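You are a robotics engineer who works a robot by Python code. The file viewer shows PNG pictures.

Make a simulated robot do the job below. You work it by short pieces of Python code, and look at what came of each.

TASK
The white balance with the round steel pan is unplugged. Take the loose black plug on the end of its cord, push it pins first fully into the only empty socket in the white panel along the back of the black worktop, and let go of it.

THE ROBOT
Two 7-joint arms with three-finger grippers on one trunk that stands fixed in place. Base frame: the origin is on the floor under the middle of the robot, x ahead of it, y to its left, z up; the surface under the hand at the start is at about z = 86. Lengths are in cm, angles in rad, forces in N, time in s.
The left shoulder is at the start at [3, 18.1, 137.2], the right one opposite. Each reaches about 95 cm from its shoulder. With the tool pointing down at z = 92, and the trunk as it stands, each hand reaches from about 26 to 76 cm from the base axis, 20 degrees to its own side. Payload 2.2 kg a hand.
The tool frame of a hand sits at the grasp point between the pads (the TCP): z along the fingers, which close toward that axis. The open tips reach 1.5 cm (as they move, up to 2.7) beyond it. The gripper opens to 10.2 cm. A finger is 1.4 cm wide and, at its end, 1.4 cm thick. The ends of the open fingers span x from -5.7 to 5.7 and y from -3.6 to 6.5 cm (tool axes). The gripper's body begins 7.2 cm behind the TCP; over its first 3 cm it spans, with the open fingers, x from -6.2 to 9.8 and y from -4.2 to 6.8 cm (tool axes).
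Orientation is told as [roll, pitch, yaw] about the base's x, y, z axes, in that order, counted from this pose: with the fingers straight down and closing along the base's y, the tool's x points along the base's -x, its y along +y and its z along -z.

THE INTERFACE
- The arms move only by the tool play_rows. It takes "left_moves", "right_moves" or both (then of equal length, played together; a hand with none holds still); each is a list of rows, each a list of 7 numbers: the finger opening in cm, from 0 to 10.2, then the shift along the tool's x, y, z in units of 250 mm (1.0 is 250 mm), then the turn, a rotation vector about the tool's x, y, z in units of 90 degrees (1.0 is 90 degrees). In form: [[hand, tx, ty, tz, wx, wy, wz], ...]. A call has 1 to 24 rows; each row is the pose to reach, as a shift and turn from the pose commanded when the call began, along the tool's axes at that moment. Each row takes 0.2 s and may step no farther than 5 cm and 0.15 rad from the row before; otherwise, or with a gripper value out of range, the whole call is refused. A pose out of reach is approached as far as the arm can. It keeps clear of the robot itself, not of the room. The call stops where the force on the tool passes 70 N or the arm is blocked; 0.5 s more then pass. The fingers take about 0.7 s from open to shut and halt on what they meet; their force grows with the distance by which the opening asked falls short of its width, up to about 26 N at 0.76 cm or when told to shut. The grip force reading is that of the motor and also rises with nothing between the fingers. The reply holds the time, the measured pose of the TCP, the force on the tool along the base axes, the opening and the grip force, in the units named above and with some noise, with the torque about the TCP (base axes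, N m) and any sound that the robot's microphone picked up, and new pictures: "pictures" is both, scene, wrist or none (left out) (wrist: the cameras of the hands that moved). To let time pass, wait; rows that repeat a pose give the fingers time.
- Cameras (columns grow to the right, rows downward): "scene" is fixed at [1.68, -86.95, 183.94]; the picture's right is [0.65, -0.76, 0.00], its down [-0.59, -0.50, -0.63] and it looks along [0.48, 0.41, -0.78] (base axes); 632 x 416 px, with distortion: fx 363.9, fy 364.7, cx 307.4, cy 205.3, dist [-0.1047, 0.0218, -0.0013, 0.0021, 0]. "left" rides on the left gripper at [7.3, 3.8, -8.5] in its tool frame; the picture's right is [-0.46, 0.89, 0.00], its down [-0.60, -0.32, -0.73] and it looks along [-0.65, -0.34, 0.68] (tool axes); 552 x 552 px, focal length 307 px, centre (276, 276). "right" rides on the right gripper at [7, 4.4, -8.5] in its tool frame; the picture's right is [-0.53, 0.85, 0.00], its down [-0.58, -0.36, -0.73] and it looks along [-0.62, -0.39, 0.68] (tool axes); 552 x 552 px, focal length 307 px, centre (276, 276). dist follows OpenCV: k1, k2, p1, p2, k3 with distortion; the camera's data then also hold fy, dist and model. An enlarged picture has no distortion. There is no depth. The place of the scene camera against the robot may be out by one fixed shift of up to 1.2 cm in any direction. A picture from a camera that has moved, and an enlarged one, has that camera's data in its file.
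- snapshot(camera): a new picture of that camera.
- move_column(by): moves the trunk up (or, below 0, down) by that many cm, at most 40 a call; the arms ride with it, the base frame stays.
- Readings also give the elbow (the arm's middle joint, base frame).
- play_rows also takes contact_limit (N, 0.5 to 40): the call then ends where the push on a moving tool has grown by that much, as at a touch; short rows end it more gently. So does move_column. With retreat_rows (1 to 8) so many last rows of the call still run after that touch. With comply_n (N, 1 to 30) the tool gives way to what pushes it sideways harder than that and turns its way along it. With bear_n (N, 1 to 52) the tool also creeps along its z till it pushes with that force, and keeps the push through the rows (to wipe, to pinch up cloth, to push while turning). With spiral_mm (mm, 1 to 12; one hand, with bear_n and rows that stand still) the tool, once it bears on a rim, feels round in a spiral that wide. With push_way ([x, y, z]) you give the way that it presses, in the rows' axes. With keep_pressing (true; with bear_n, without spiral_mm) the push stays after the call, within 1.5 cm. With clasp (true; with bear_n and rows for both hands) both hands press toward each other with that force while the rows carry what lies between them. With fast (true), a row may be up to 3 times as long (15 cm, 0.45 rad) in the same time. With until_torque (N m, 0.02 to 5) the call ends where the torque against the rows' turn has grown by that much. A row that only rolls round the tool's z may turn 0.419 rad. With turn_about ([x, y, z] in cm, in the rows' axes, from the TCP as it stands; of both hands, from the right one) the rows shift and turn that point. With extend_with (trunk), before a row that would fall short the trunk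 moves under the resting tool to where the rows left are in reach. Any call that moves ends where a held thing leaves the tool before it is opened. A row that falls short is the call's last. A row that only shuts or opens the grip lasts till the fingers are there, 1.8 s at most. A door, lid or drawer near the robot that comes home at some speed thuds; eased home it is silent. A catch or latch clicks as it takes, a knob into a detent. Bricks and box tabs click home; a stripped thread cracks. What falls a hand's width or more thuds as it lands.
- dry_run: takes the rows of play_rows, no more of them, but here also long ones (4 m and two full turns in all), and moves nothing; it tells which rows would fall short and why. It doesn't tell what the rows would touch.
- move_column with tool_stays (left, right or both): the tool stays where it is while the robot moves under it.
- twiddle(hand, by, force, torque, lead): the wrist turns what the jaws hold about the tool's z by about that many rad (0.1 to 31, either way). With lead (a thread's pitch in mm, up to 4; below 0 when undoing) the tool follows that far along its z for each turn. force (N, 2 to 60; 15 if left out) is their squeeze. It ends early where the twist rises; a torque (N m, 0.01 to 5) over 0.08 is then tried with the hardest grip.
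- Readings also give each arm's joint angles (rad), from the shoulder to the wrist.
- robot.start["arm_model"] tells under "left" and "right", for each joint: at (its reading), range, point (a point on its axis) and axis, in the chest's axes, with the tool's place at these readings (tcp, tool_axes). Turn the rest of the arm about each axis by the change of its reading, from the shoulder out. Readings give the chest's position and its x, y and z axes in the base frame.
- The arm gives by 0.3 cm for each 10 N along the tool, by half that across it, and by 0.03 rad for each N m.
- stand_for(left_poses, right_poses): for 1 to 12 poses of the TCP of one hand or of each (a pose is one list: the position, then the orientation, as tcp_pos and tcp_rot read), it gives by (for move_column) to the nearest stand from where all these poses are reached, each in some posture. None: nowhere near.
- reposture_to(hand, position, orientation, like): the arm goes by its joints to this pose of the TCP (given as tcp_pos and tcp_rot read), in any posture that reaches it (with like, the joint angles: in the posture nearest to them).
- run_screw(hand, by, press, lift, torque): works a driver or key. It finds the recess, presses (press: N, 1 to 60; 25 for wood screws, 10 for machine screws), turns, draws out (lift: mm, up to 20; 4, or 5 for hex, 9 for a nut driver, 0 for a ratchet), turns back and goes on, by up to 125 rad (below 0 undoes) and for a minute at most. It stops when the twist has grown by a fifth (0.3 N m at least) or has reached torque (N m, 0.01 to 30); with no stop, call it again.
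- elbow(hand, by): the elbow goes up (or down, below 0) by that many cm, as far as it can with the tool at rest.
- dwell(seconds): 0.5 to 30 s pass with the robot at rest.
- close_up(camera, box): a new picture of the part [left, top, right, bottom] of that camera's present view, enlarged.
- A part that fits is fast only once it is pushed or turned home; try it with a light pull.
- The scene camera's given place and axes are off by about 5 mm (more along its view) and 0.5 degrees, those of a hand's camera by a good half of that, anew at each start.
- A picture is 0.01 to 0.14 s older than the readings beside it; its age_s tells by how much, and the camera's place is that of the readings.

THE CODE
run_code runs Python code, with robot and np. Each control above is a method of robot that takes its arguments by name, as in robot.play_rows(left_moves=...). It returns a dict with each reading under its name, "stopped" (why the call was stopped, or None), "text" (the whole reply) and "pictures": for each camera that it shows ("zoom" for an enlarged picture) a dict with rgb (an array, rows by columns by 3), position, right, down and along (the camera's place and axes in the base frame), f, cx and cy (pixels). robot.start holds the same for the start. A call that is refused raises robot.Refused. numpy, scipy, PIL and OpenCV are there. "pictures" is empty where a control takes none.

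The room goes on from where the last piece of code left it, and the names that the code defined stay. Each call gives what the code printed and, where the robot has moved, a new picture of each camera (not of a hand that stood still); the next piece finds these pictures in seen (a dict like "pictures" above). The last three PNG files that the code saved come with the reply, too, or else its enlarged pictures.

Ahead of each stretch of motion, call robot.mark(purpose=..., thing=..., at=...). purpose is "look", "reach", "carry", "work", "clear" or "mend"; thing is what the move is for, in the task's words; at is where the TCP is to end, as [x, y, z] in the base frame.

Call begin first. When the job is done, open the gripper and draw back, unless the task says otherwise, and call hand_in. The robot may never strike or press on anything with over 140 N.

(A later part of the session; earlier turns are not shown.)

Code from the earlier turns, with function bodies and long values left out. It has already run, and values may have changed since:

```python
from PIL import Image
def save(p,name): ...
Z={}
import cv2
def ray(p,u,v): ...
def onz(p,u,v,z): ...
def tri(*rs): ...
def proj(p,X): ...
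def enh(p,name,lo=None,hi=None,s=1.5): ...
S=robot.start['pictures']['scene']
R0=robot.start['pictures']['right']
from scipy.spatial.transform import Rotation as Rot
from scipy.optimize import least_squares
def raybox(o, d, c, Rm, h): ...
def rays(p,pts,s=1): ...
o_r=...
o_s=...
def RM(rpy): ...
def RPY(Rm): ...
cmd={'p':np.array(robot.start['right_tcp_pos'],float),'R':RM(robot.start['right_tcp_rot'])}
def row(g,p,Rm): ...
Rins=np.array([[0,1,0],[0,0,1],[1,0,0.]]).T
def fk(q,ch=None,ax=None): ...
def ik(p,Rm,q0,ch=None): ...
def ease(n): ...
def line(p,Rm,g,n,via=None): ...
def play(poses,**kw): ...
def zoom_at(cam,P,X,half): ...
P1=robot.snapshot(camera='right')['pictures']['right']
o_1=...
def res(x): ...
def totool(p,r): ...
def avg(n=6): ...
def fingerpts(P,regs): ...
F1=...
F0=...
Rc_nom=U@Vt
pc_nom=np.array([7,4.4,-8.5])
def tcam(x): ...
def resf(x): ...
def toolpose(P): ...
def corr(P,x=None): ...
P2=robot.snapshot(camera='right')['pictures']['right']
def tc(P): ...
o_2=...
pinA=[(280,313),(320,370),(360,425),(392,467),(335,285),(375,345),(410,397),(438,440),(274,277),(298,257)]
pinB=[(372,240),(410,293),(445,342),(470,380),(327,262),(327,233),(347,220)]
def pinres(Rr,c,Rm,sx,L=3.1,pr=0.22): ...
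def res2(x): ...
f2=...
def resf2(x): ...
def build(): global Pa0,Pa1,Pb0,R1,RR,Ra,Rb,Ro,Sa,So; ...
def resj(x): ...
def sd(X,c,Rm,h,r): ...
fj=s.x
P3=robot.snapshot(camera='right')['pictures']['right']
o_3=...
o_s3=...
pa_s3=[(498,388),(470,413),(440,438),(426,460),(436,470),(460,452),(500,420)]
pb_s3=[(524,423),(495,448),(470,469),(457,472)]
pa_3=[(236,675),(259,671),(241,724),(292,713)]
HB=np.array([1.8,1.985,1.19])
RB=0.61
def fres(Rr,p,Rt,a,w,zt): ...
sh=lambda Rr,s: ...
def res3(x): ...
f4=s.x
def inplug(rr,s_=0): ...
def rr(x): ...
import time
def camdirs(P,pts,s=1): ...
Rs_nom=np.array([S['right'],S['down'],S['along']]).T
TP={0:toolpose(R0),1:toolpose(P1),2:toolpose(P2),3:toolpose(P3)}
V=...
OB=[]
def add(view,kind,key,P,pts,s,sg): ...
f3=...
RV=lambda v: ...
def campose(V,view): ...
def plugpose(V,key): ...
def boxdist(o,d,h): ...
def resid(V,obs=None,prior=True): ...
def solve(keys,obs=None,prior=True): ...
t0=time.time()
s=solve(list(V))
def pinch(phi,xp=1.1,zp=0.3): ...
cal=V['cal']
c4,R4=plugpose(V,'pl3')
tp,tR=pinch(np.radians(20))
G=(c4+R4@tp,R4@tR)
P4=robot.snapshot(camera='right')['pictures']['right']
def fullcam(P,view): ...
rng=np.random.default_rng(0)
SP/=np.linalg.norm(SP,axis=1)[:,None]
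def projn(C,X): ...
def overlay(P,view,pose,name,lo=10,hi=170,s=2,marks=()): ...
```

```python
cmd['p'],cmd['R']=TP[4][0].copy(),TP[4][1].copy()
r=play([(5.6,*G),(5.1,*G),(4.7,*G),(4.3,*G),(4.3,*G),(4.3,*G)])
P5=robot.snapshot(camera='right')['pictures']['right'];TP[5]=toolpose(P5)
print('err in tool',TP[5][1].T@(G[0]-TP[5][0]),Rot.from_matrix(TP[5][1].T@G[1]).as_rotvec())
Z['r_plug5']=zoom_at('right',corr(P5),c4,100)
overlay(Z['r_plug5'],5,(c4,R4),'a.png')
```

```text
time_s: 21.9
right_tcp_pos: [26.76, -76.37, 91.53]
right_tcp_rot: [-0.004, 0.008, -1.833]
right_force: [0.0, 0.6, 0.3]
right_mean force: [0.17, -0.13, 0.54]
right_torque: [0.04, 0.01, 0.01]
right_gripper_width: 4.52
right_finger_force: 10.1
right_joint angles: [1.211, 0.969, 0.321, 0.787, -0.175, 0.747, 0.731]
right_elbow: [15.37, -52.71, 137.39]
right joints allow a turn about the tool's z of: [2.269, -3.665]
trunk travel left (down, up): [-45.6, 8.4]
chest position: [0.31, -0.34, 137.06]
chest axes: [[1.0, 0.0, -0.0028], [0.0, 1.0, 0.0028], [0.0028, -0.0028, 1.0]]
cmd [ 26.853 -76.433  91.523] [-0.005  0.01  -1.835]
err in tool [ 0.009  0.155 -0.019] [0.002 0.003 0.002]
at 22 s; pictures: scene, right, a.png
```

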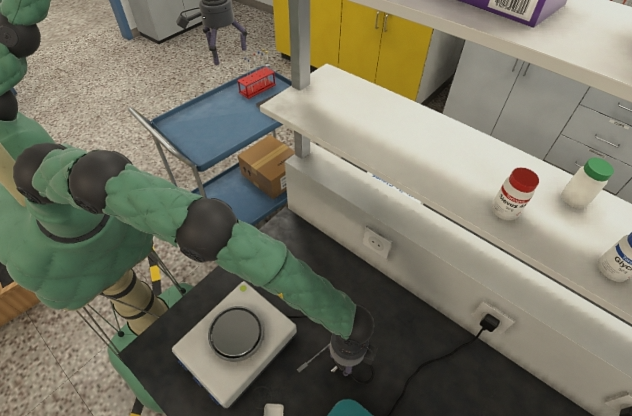

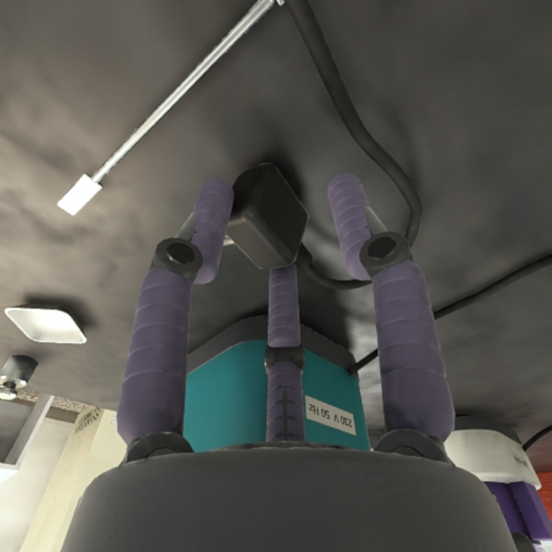

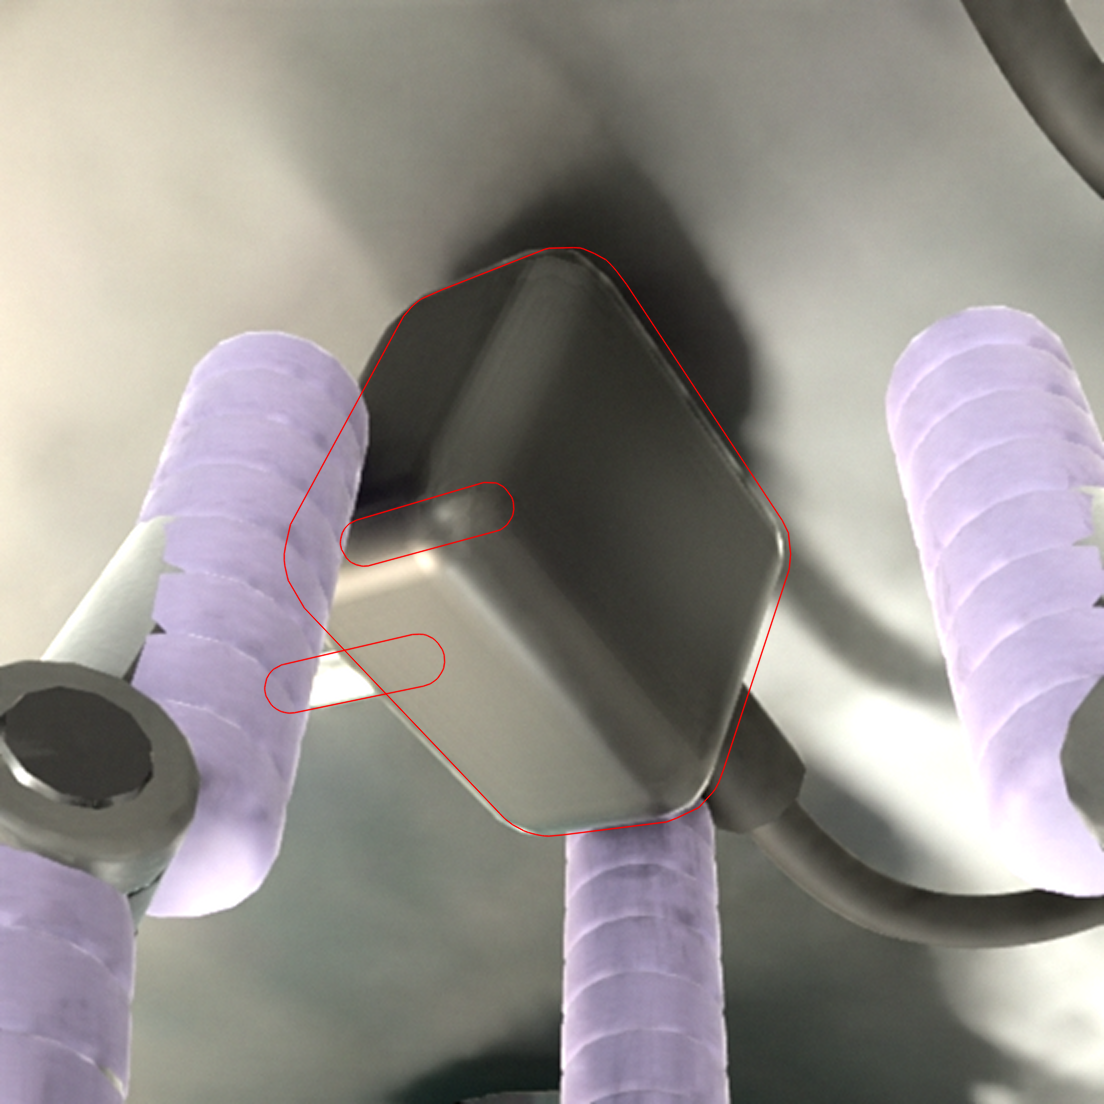

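```python
p5,Rt5=TP[5];V['h5']=np.r_[Rt5.T@(c4-p5),Rot.from_matrix(Rt5.T@R4).as_rotvec()]
o_5=[(365,370),(387,328),(420,298),(470,275),(535,249),(570,250),(610,283),(660,355),(710,430),(750,487),(779,528),(784,555),(765,620),(745,683),(718,760),(700,800),(665,820),(610,828),(545,835),(510,822),(470,785),(420,735),(378,694),(335,650)]
def inhand(key,view,P,body,pin=None,rel=None):
    obs=[(view,'body',(key,view),camdirs(P,body,2),.025)]
    if pin: obs.append((view,'pin+',(key,view),camdirs(P,pin,2),.025))
    if rel: obs.append((view,'relief',(key,view),camdirs(P,rel,2),.03))
    return obs
solve(['h5'],inhand('h5',5,Z['r_plug5'],o_5,[(312,707),(345,700),(372,694)],[(750,690),(775,725),(800,761)]),False)
def tcp_for(c,Rm,key):
    x=V[key];Rt=Rm@RV(x[3:]).T;return np.array(c)-Rt@x[:3],Rt
sock=V['sock'].copy()
for d in(12,10,8,6,5,4,3.3):
    TP['t']=tcp_for(sock-[d,0,0],Rins,'h5');print(d,projn(fullcam(P5,'t'),np.array([sock+[0,.95,0],sock-[0,.95,0]])).ravel())
def sstep(t,a,b):
    u=np.clip((t-a)/(b-a),0,1);return 0.45*u+0.55*(3*u*u-2*u**3)
from scipy.interpolate import CubicSpline
c5,R5=plugpose(V,('h5',5))
cpre=sock-[9,0,0.3]
yaw=np.radians(195)
Rmid=RV([0,0,yaw])@R5;rv2=Rot.from_matrix(Rmid.T@Rins).as_rotvec();print(rv2)
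N=46
sp=CubicSpline([0,.12,.4,.7,1],[c5,c5+[.2,0,4.5],[30,-76,98],[39,-71,100],cpre],bc_type=((1,[0,0,25]),(1,[10,8,0])))
carry=[]
for t in np.arange(1,N+1)/N:
    Rm=RV([0,0,yaw*sstep(t,.05,.8)])@R5@RV(rv2*sstep(t,.52,1));carry.append((3.7,*tcp_for(sp(t),Rm,'h5')))
q=np.array(r['right_joint angles']);prev=G[1]
for i,(g,p_,R_) in enumerate(carry):
    q,e=ik(p_,R_,q,r['chest position']);st=np.linalg.norm(Rot.from_matrix(prev.T@R_).as_rotvec());prev=R_
    if i%3==0:print(i,round(st,3),p_,q,round(e,2),fk(q)[2][5],p_+R_@pc_nom)
print(robot.dry_run(right_moves=[row(*x) for x in carry[1::2]])['text'])
```

```text
h5 [ 0.009 -0.835  2.946  0.944  0.957 -1.361] +- [0.027 0.02  0.037 0.02  0.021 0.012]
rms 0.6778663375016778
12 [128.404 262.121 142.153 241.354]
10 [143.79  258.73  157.633 236.936]
8 [161.121 254.911 174.976 231.986]
6 [180.789 250.578 194.541 226.402]
5 [191.652 248.184 205.294 223.333]
4 [203.301 245.617 216.783 220.054]
3.3 [211.969 243.707 225.305 217.622]
[-0.269  0.271 -1.537]
0 0.004 [ 26.704 -76.398  92.138] [ 1.207  0.974  0.312  0.778 -0.175  0.764  0.734] 0.0 [ 26.781 -76.33  115.088] [ 32.773 -70.837 100.674]
3 0.055 [ 26.805 -76.315  94.687] [ 1.2    0.902  0.325  0.831 -0.178  0.771  0.653] 0.0 [ 26.897 -76.244 117.637] [ 32.358 -70.238 103.223]
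6 0.079 [ 27.116 -76.186  97.095] [ 1.19   0.844  0.328  0.877 -0.183  0.782  0.45 ] 0.0 [ 27.243 -76.102 120.045] [ 31.246 -69.066 105.631]
9 0.098 [ 27.656 -76.064  98.73 ] [ 1.177  0.812  0.322  0.904 -0.189  0.795  0.188] 0.0 [ 27.822 -75.953 121.68 ] [ 29.685 -68.086 107.266]
12 0.112 [ 28.4   -75.878  99.784] [ 1.163  0.796  0.313  0.921 -0.197  0.804 -0.118] 0.0 [ 28.601 -75.723 122.734] [ 27.788 -67.669 108.319]
15 0.121 [ 29.344 -75.57  100.484] [ 1.145  0.788  0.304  0.935 -0.206  0.809 -0.451] 0.0 [ 29.565 -75.357 123.434] [ 25.911 -68.089 109.02 ]
18 0.125 [ 30.511 -75.081 101.059] [ 1.124  0.782  0.295  0.949 -0.216  0.81  -0.798] 0.0 [ 30.729 -74.804 124.008] [ 24.586 -69.367 109.594]
21 0.125 [ 31.927 -74.377 101.649] [ 1.099  0.775  0.288  0.966 -0.228  0.811 -1.141] 0.0 [ 32.12  -74.041 124.599] [ 24.318 -71.237 110.185]
24 0.131 [ 33.66  -73.42  102.196] [ 1.053  0.764  0.289  0.988 -0.303  0.804 -1.415] 0.0 [ 34.502 -72.434 125.121] [ 25.693 -73.022 110.97 ]
27 0.135 [ 35.689 -71.948 102.556] [ 0.966  0.696  0.359  1.068 -0.608  0.712 -1.454] 0.0 [ 38.038 -67.435 124.985] [ 28.852 -73.087 112.177]
30 0.134 [ 37.597 -70.11  102.578] [ 0.885  0.559  0.566  1.138 -1.148  0.588 -1.215] 0.0 [ 39.412 -60.295 123.35 ] [ 31.978 -71.206 112.962]
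33 0.125 [ 39.254 -68.157 102.154] [ 0.839  0.389  0.935  1.065 -1.85   0.597 -0.778] 0.0 [ 38.127 -53.239 119.727] [ 34.068 -68.032 112.817]
36 0.104 [ 40.732 -66.325 101.358] [ 0.831  0.346  1.194  0.969 -2.407  0.786 -0.433] 0.0 [ 35.819 -47.924 114.407] [ 35.078 -64.49  111.618]
39 0.081 [ 42.287 -64.618 100.413] [ 0.802  0.487  1.268  0.844 -2.578  1.082 -0.326] 0.0 [ 36.071 -43.871 108.408] [ 36.079 -60.613 109.688]
42 0.064 [ 43.539 -63.348  99.571] [ 0.795  0.67   1.267  0.706 -2.684  1.305 -0.305] 0.0 [ 36.362 -41.691 103.016] [ 36.847 -57.796 107.633]
45 0.037 [ 44.388 -62.585  99.068] [ 0.797  0.813  1.233  0.604 -2.752  1.435 -0.312] 0.0 [ 36.651 -40.864  99.4  ] [ 37.37  -56.163 106.147]
right hand would fall short: row 16, 17, 18, 19, 20, 21, 22, 23 (row 16: joint 3, 7 at its end (1 is at the shoulder); short by 0.5 cm and 1.134 rad; another posture of the arm reaches the last pose; with extend_with the robot looks for a place from which the rows are in reach)
at 22 s; pictures: scene
```

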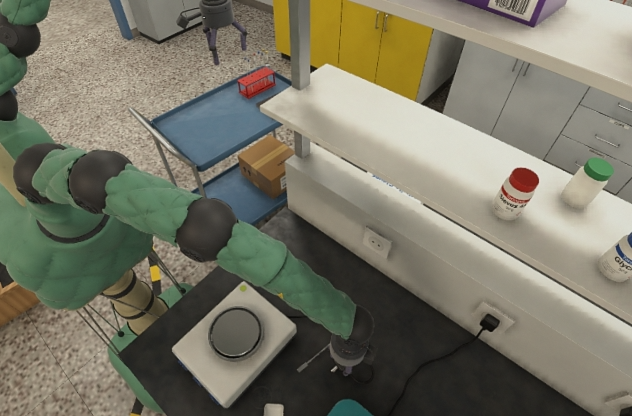

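```python
def mkcarry(lean,cend,endyaw,N=46,yaw=195,ya=.8,pa=.52,mid=[39,-71,100]):
    yaw=np.radians(yaw);Rend=RV([0,0,np.radians(endyaw)])@Rins
    Rmid=RV([0,0,yaw])@R5;rv2=Rot.from_matrix(Rmid.T@Rend).as_rotvec()
    sp=CubicSpline([0,.12,.4,.7,1],[c5,c5+[.2,0,4.5],[30,-75,98],mid,cend],bc_type=((1,[0,0,25]),(1,[8,8,0])))
    out=[]
    for t in np.arange(1,N+1)/N:
        b=np.sin(np.pi*np.clip((t-pa+.04)/(1-pa+.04),0,1))**2
        Rm=RV([0,np.radians(lean)*b,0])@RV([0,0,yaw*sstep(t,.05,ya)])@R5@RV(rv2*sstep(t,pa,1));out.append((3.7,*tcp_for(sp(t),Rm,'h5')))
    return out
def report(carry,verbose=False):
    q=np.array(r['right_joint angles']);prev=G[1];Q=[];st=[];W=[]
    for i,(g,p_,R_) in enumerate(carry):
        q,e=ik(p_,R_,q,r['chest position']);st.append(np.linalg.norm(Rot.from_matrix(prev.T@R_).as_rotvec()));prev=R_;Q.append(q);W.append(fk(q)[2][5])
        if verbose and i%3==0:print(i,p_,q,round(e,2),W[-1])
    Q=np.array(Q);print('maxstep',max(st),'min j6',Q[:,5].min(),'end',Q[-1],'max wrist x',np.array(W)[:,0].max())
    print(robot.dry_run(right_moves=[row(*x) for x in carry[1::2]])['text'])
for lean,ey in((0,-15),(12,-15),(22,-15),(22,0)):
    print(lean,ey);report(mkcarry(lean,sock-[11,0,.3],ey,mid=[39,-69,100]))
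```

```text
0 -15
maxstep 0.12777798851750244 min j6 0.6739732043875135 end [ 0.711  0.942  1.002  0.722 -2.426  1.556 -0.354] max wrist x 41.35444849638662
every row is in reach
12 -15
maxstep 0.13887989021005717 min j6 0.7643250985245745 end [ 0.711  0.986  0.866  0.86  -2.426  1.59  -0.324] max wrist x 45.63041750111555
right hand would fall short: row 16, 17, 18, 19, 20, 21, 22, 23 (row 16: joint 3, 7 at its end (1 is at the shoulder); short by 0.5 cm and 1.484 rad; another posture of the arm reaches the last pose; with extend_with the robot looks for a place from which the rows are in reach)
22 -15
maxstep 0.1512545143870674 min j6 0.7643250985245745 end [ 0.711  1.011  0.795  0.927 -2.426  1.606 -0.31 ] max wrist x 49.007111343752015
right hand would fall short: row 16, 17, 18, 19, 20, 21, 22, 23 (row 16: joint 3, 7 at its end (1 is at the shoulder); short by 0.5 cm and 1.571 rad; another posture of the arm reaches the last pose; with extend_with the robot looks for a place from which the rows are in reach)
22 0
maxstep 0.1555597996883275 min j6 0.7643250985245745 end [ 0.828  0.877  0.955  0.964 -2.785  1.566 -0.247] max wrist x 47.01963292218529
right hand would fall short: row 16, 17, 18, 19, 20, 21, 22, 23 (row 16: joint 3, 7 at its end (1 is at the shoulder); short by 0.5 cm and 1.449 rad; another posture of the arm reaches the last pose; with extend_with the robot looks for a place from which the rows are in reach)
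at 22 s; pictures: scene
```

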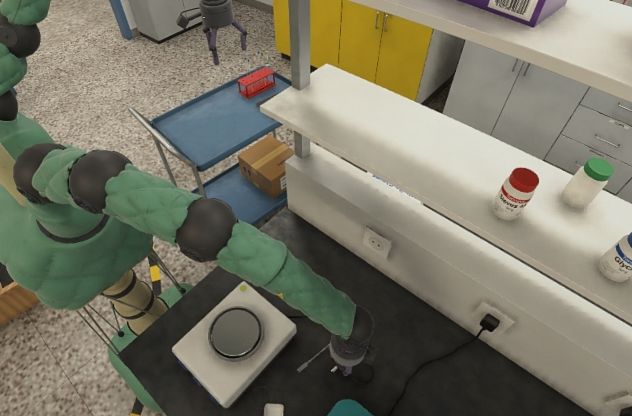

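```python
def rows_(poses):
    out=[];prev=np.zeros(3)
    for x in poses:
        rw=row(*x);w=np.array(rw[4:]);n=np.linalg.norm(w)
        if n>1e-6:
            w2=w*(n-4)/n
            if np.linalg.norm(w2-prev)<np.linalg.norm(w-prev):w=w2
        prev=w;out.append(rw[:4]+list(map(float,w)))
    return out
for lean,ey in((0,-15),(8,-10),(0,0)):
    ca=mkcarry(lean,sock-[11,0,.3],ey,mid=[39,-69,100])
    tail=[(3.7,*tcp_for(sock-[5,0,0],Rins,'h5')),(3.7,*tcp_for(sock-[0,0,0],Rins,'h5'))]
    print(lean,ey,robot.dry_run(right_moves=rows_(ca[3::2]+tail))['text'])
    TP['t']=ca[-1][1:];print(projn(fullcam(P5,'t'),np.array([sock+[0,.95,0],sock-[0,.95,0]])).ravel())
    q=np.array(r['right_joint angles'])
    for x in ca+tail:
        q,e=ik(x[1],x[2],q,r['chest position'])
    print(q,e)
```

```text
0 -15 every row is in reach
[113.547 292.744 125.431 269.385]
[ 0.678  1.053  0.868  0.636 -2.634  1.378 -0.408] 0.001645940166992822
8 -10 every row is in reach
[119.355 280.736 132.048 258.082]
[ 0.678  1.068  0.812  0.697 -2.636  1.395 -0.398] 0.001589930657229525
0 0 every row is in reach
[132.222 257.797 146.306 236.461]
[ 0.678  1.028  0.992  0.488 -2.629  1.334 -0.433] 0.001802419749088469
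at 22 s; pictures: scene
```

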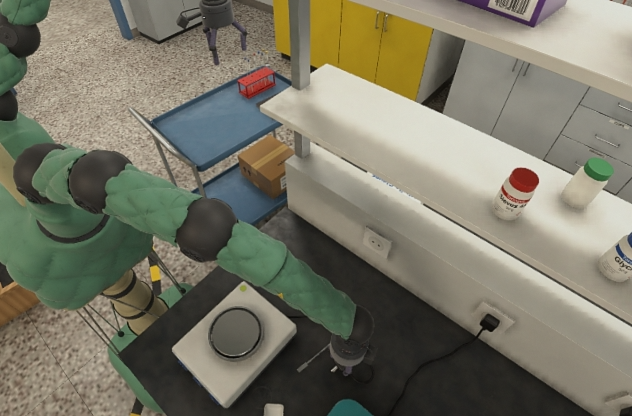

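```python
carry=mkcarry(4,sock-[11,0,.3],-5,mid=[39,-69,100])
cmd['p'],cmd['R']=TP[5][0].copy(),TP[5][1].copy()
robot.mark(purpose='carry',thing='loose black plug',at=list(map(float,tcp_for(sock-[3.6,0,0],Rins,'h5')[0])))
r=play([(3.7,cmd['p'],cmd['R'])]+carry[:23])
P6=robot.snapshot(camera='right')['pictures']['right'];TP[6]=toolpose(P6)
Z['r_plug6']=robot.close_up(camera='right',box=[160,115,360,315])['pictures']['zoom']
overlay(Z['r_plug6'],6,plugpose(V,('h5',6)),'a.png')
Z['s_6']=robot.close_up(camera='scene',box=[270,280,420,400])['pictures']['zoom'];enh(Z['s_6'],'b.png',lo=0,hi=170,s=1.7)
```

```text
time_s: 32.1
right_tcp_pos: [32.66, -72.4, 101.78]
right_tcp_rot: [0.002, 0.01, 0.295]
right_force: [0.2, -0.2, 0.4]
right_torque: [-0.01, -0.04, -0.06]
right_gripper_width: 4.43
right_finger_force: 24.8
right_joint angles: [1.077, 0.709, 0.325, 1.047, -0.248, 0.766, -1.218]
right_elbow: [17.34, -50.24, 147.55]
right joints allow a turn about the tool's z of: [4.189, -1.745]
trunk travel left (down, up): [-45.6, 8.4]
chest position: [0.34, -0.33, 137.06]
chest axes: [[1.0, 0.0, -0.0031], [0.0, 1.0, 0.0028], [0.0031, -0.0028, 1.0]]
cmd [ 32.616 -72.488 101.842] [-0.003  0.008  0.3  ]
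at 35 s; pictures: scene, right, a.png, b.png
```

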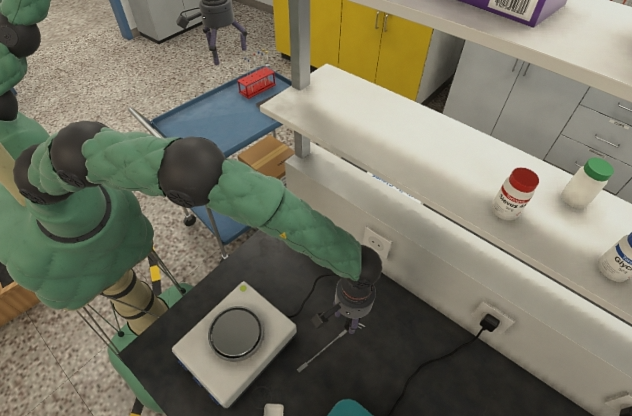

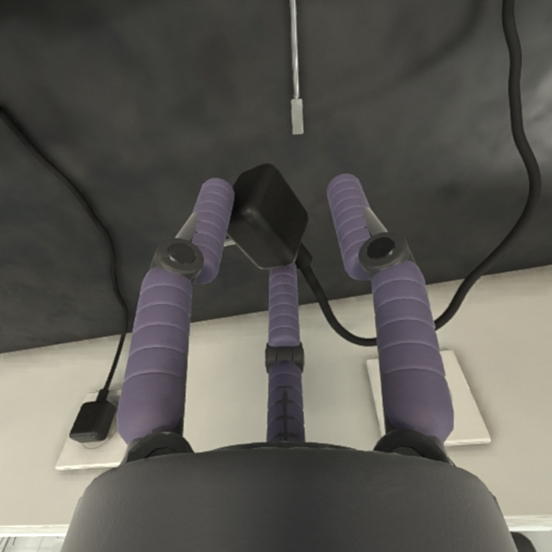

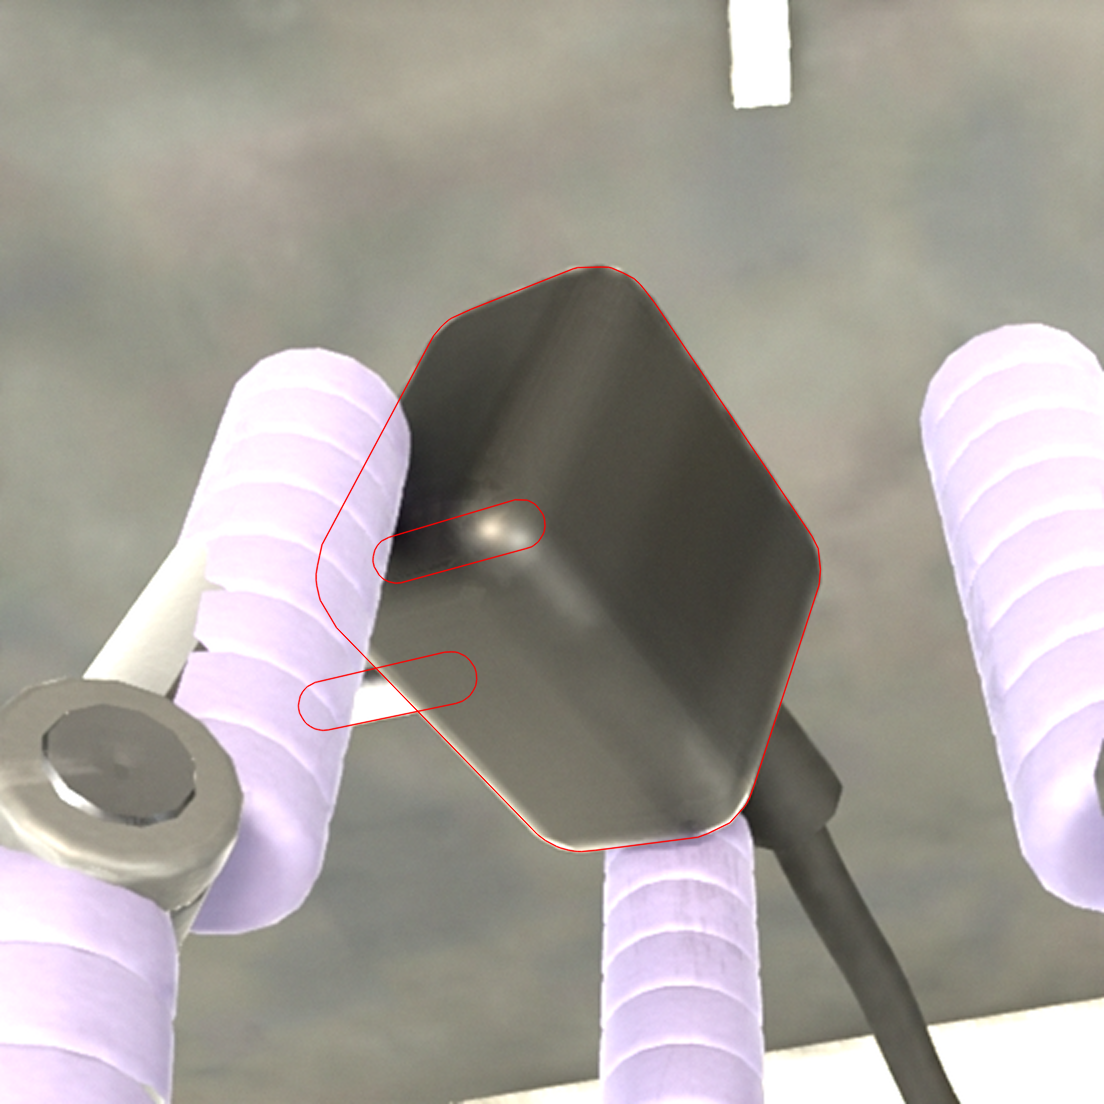

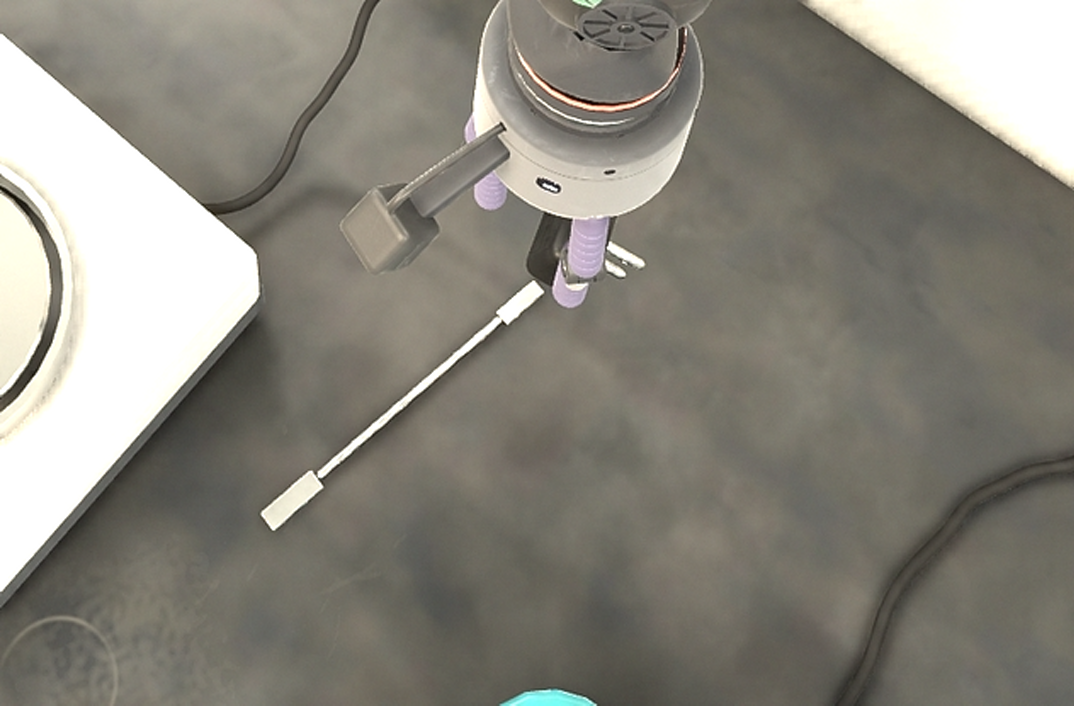

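```python
Z['r_sock6']=robot.close_up(camera='right',box=[355,325,505,475])['pictures']['zoom'];enh(Z['r_sock6'],'c.png',lo=60,hi=255,s=2)
r=play(carry[23:])
P7=robot.snapshot(camera='right')['pictures']['right'];TP[7]=toolpose(P7)
Z['r_7']=robot.close_up(camera='right',box=[50,110,330,390])['pictures']['zoom']
holes=lambda:[V['sock']+[0,.95,0],V['sock']-[0,.95,0]]
overlay(Z['r_7'],7,plugpose(V,('h5',7)),'a.png',lo=0,hi=230,marks=holes())
Z['s_7']=robot.close_up(camera='scene',box=[320,220,410,290])['pictures']['zoom'];overlay(Z['s_7'],'s',plugpose(V,('h5',7)),'b.png',lo=0,hi=220,marks=holes())
```

```text
time_s: 43.6
right_tcp_pos: [42.81, -62.51, 99.03]
right_tcp_rot: [-0.402, 1.549, 1.422]
right_force: [0.6, -0.7, -0.7]
right_torque: [0.01, -0.04, -0.04]
right_gripper_width: 4.43
right_finger_force: 24.5
right_joint angles: [0.782, 0.836, 1.089, 0.805, -2.651, 1.531, -0.281]
right_elbow: [24.6, -39.01, 132.33]
right joints allow a turn about the tool's z of: [3.316, -2.793]
trunk travel left (down, up): [-45.6, 8.4]
chest position: [0.4, -0.24, 137.15]
chest axes: [[1.0, 0.0, -0.0033], [0.0, 1.0, 0.002], [0.0033, -0.002, 1.0]]
cmd [ 42.611 -62.438  99.068] [-0.143  1.561  1.688]
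at 47 s; pictures: scene, right, c.png, a.png, b.png
```

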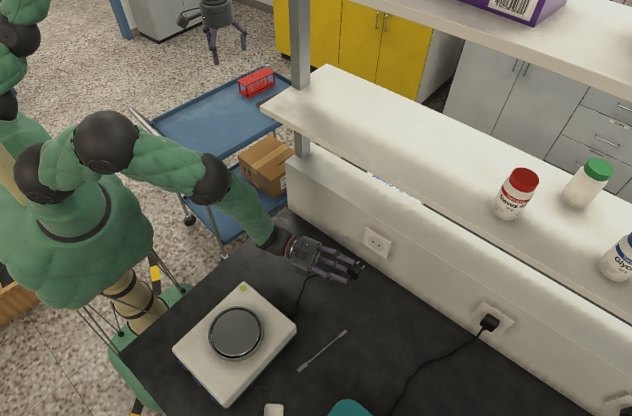

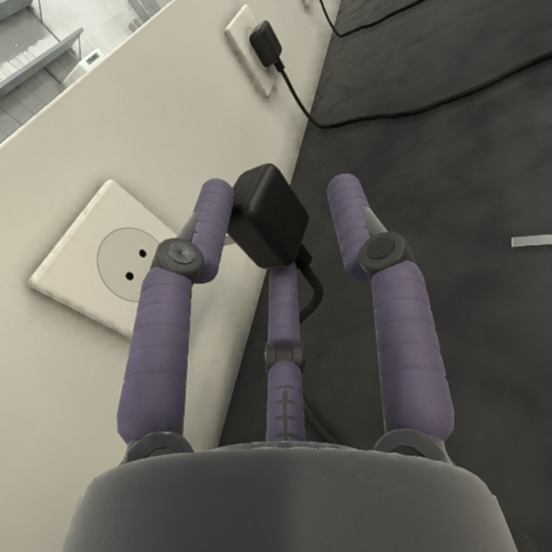

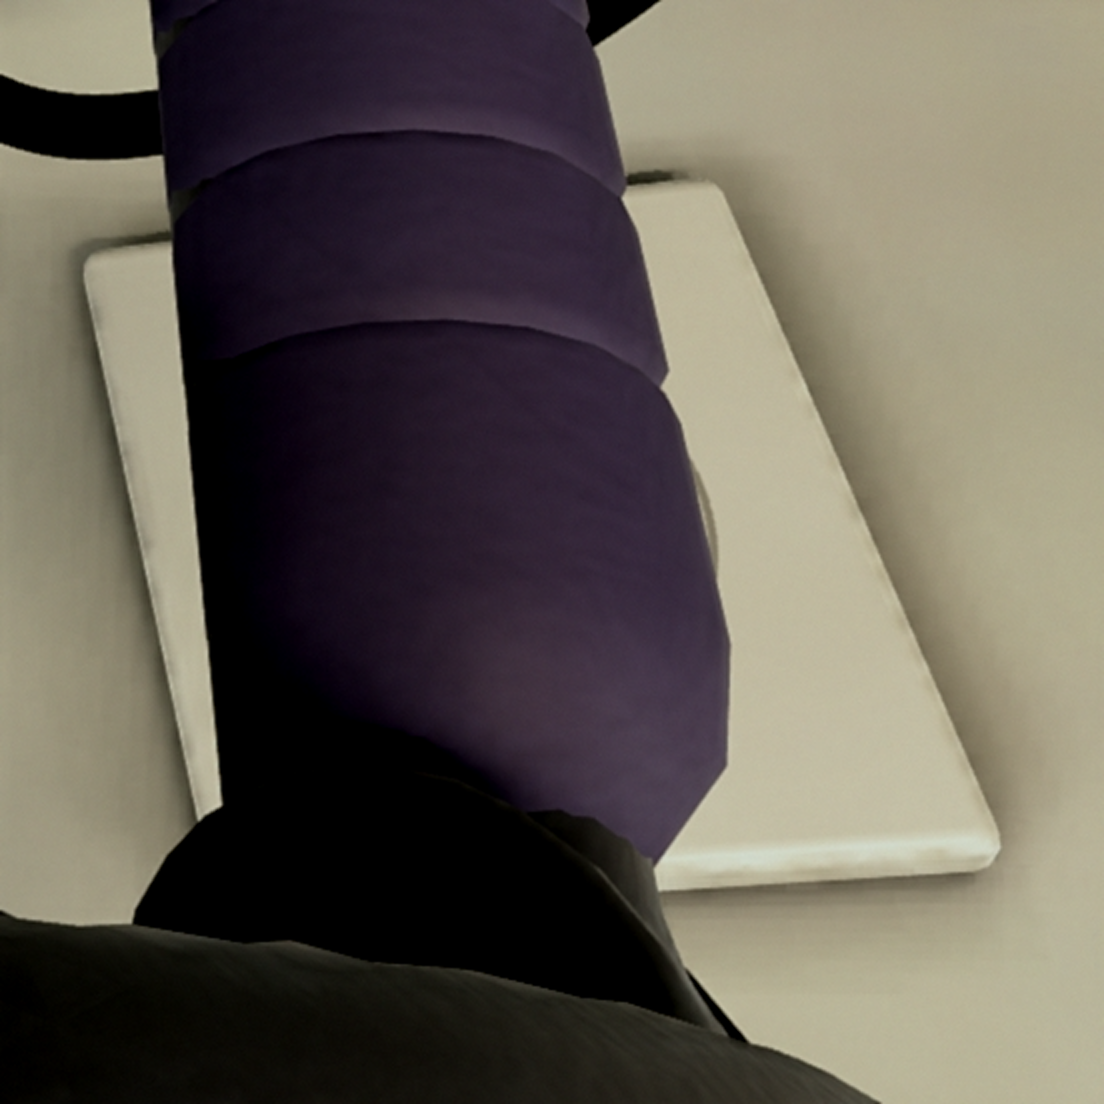

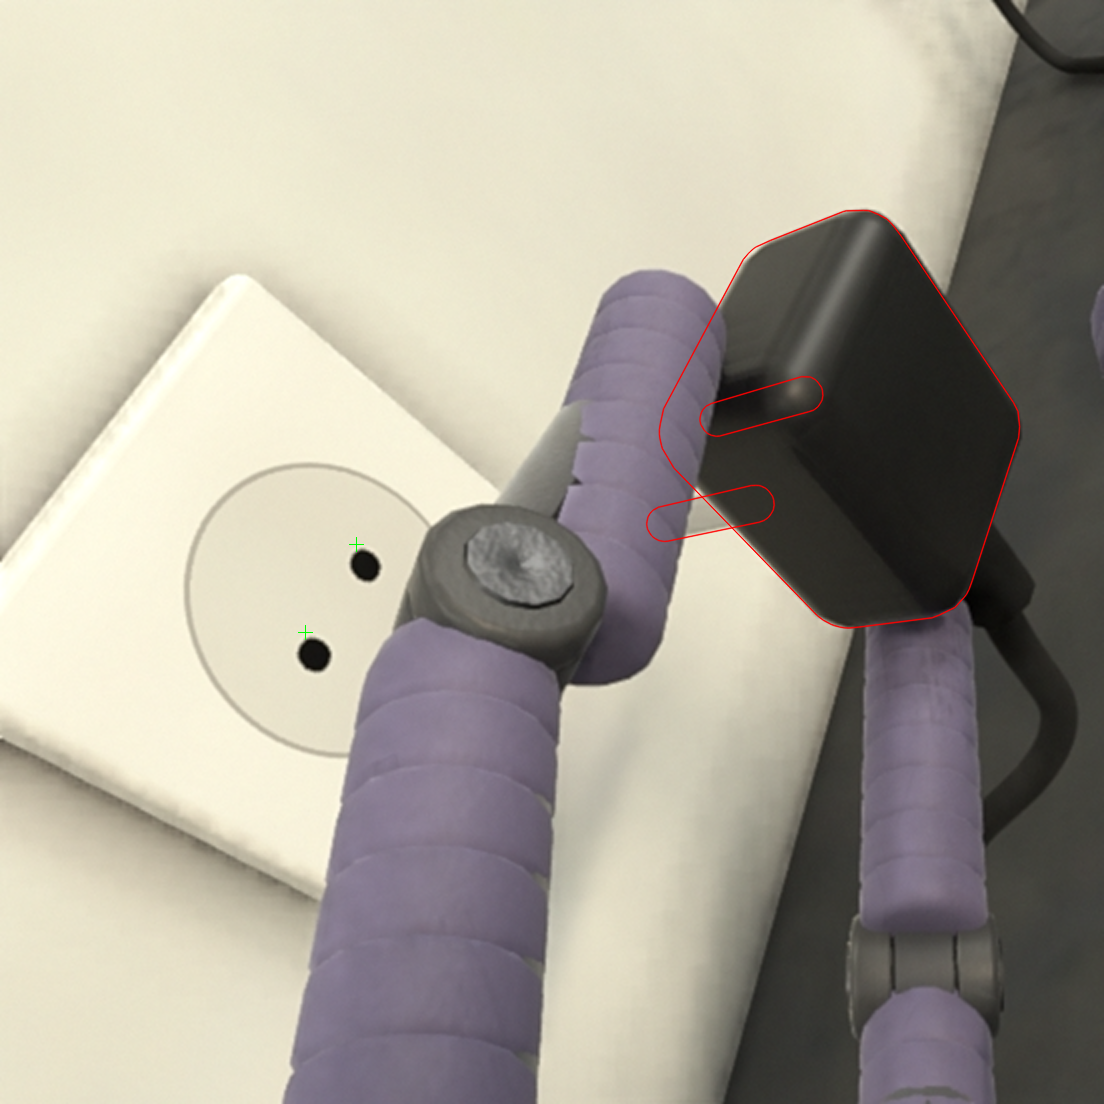

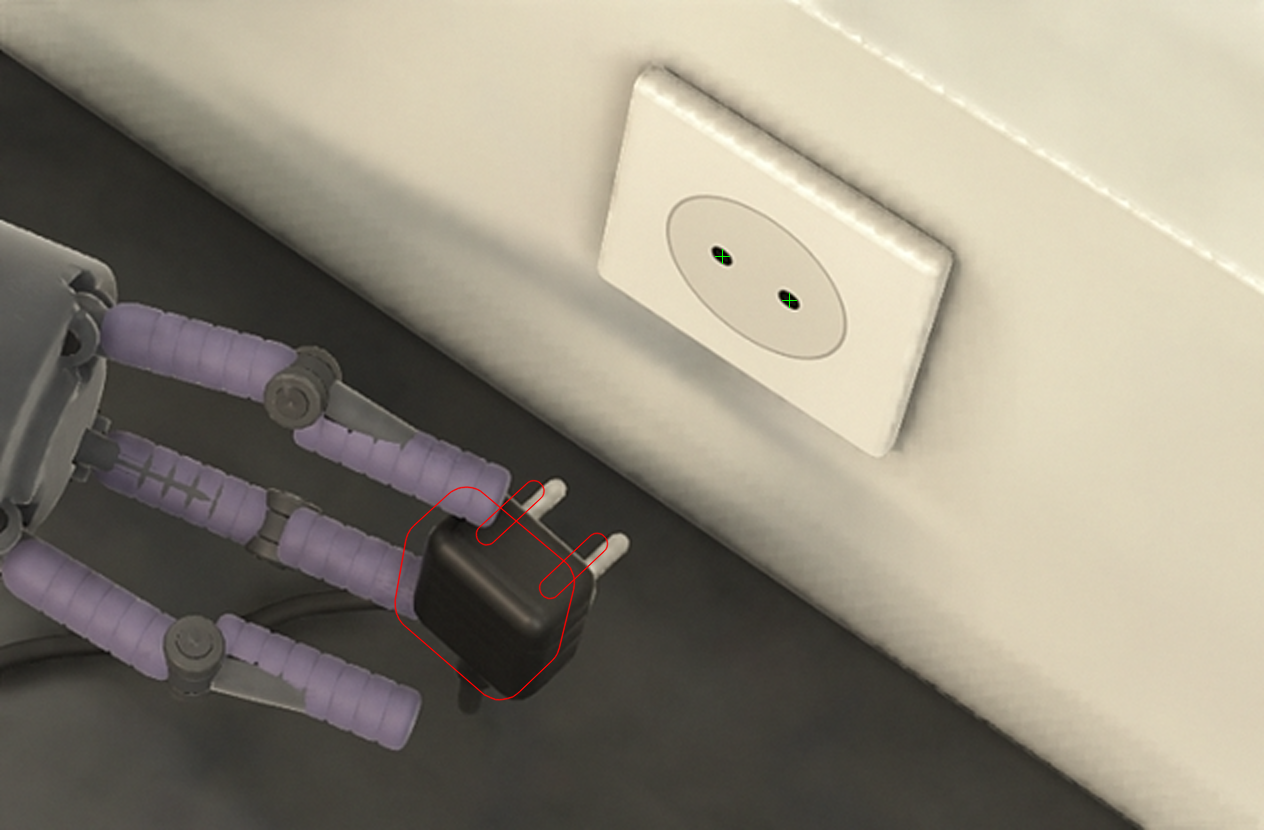

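```python
Z['r_plug7']=robot.close_up(camera='right',box=[190,145,340,295])['pictures']['zoom'];enh(Z['r_plug7'],'a.png',lo=10,hi=190,s=2)
Z['r_sock7']=robot.close_up(camera='right',box=[20,170,190,340])['pictures']['zoom'];enh(Z['r_sock7'],'b.png',lo=60,hi=240,s=2)
Z['s_plug7']=robot.close_up(camera='scene',box=[335,255,375,287])['pictures']['zoom'];enh(Z['s_plug7'],'c.png',lo=0,hi=130,s=2)
```

```text
at 51 s; pictures: a.png, b.png, c.png
```

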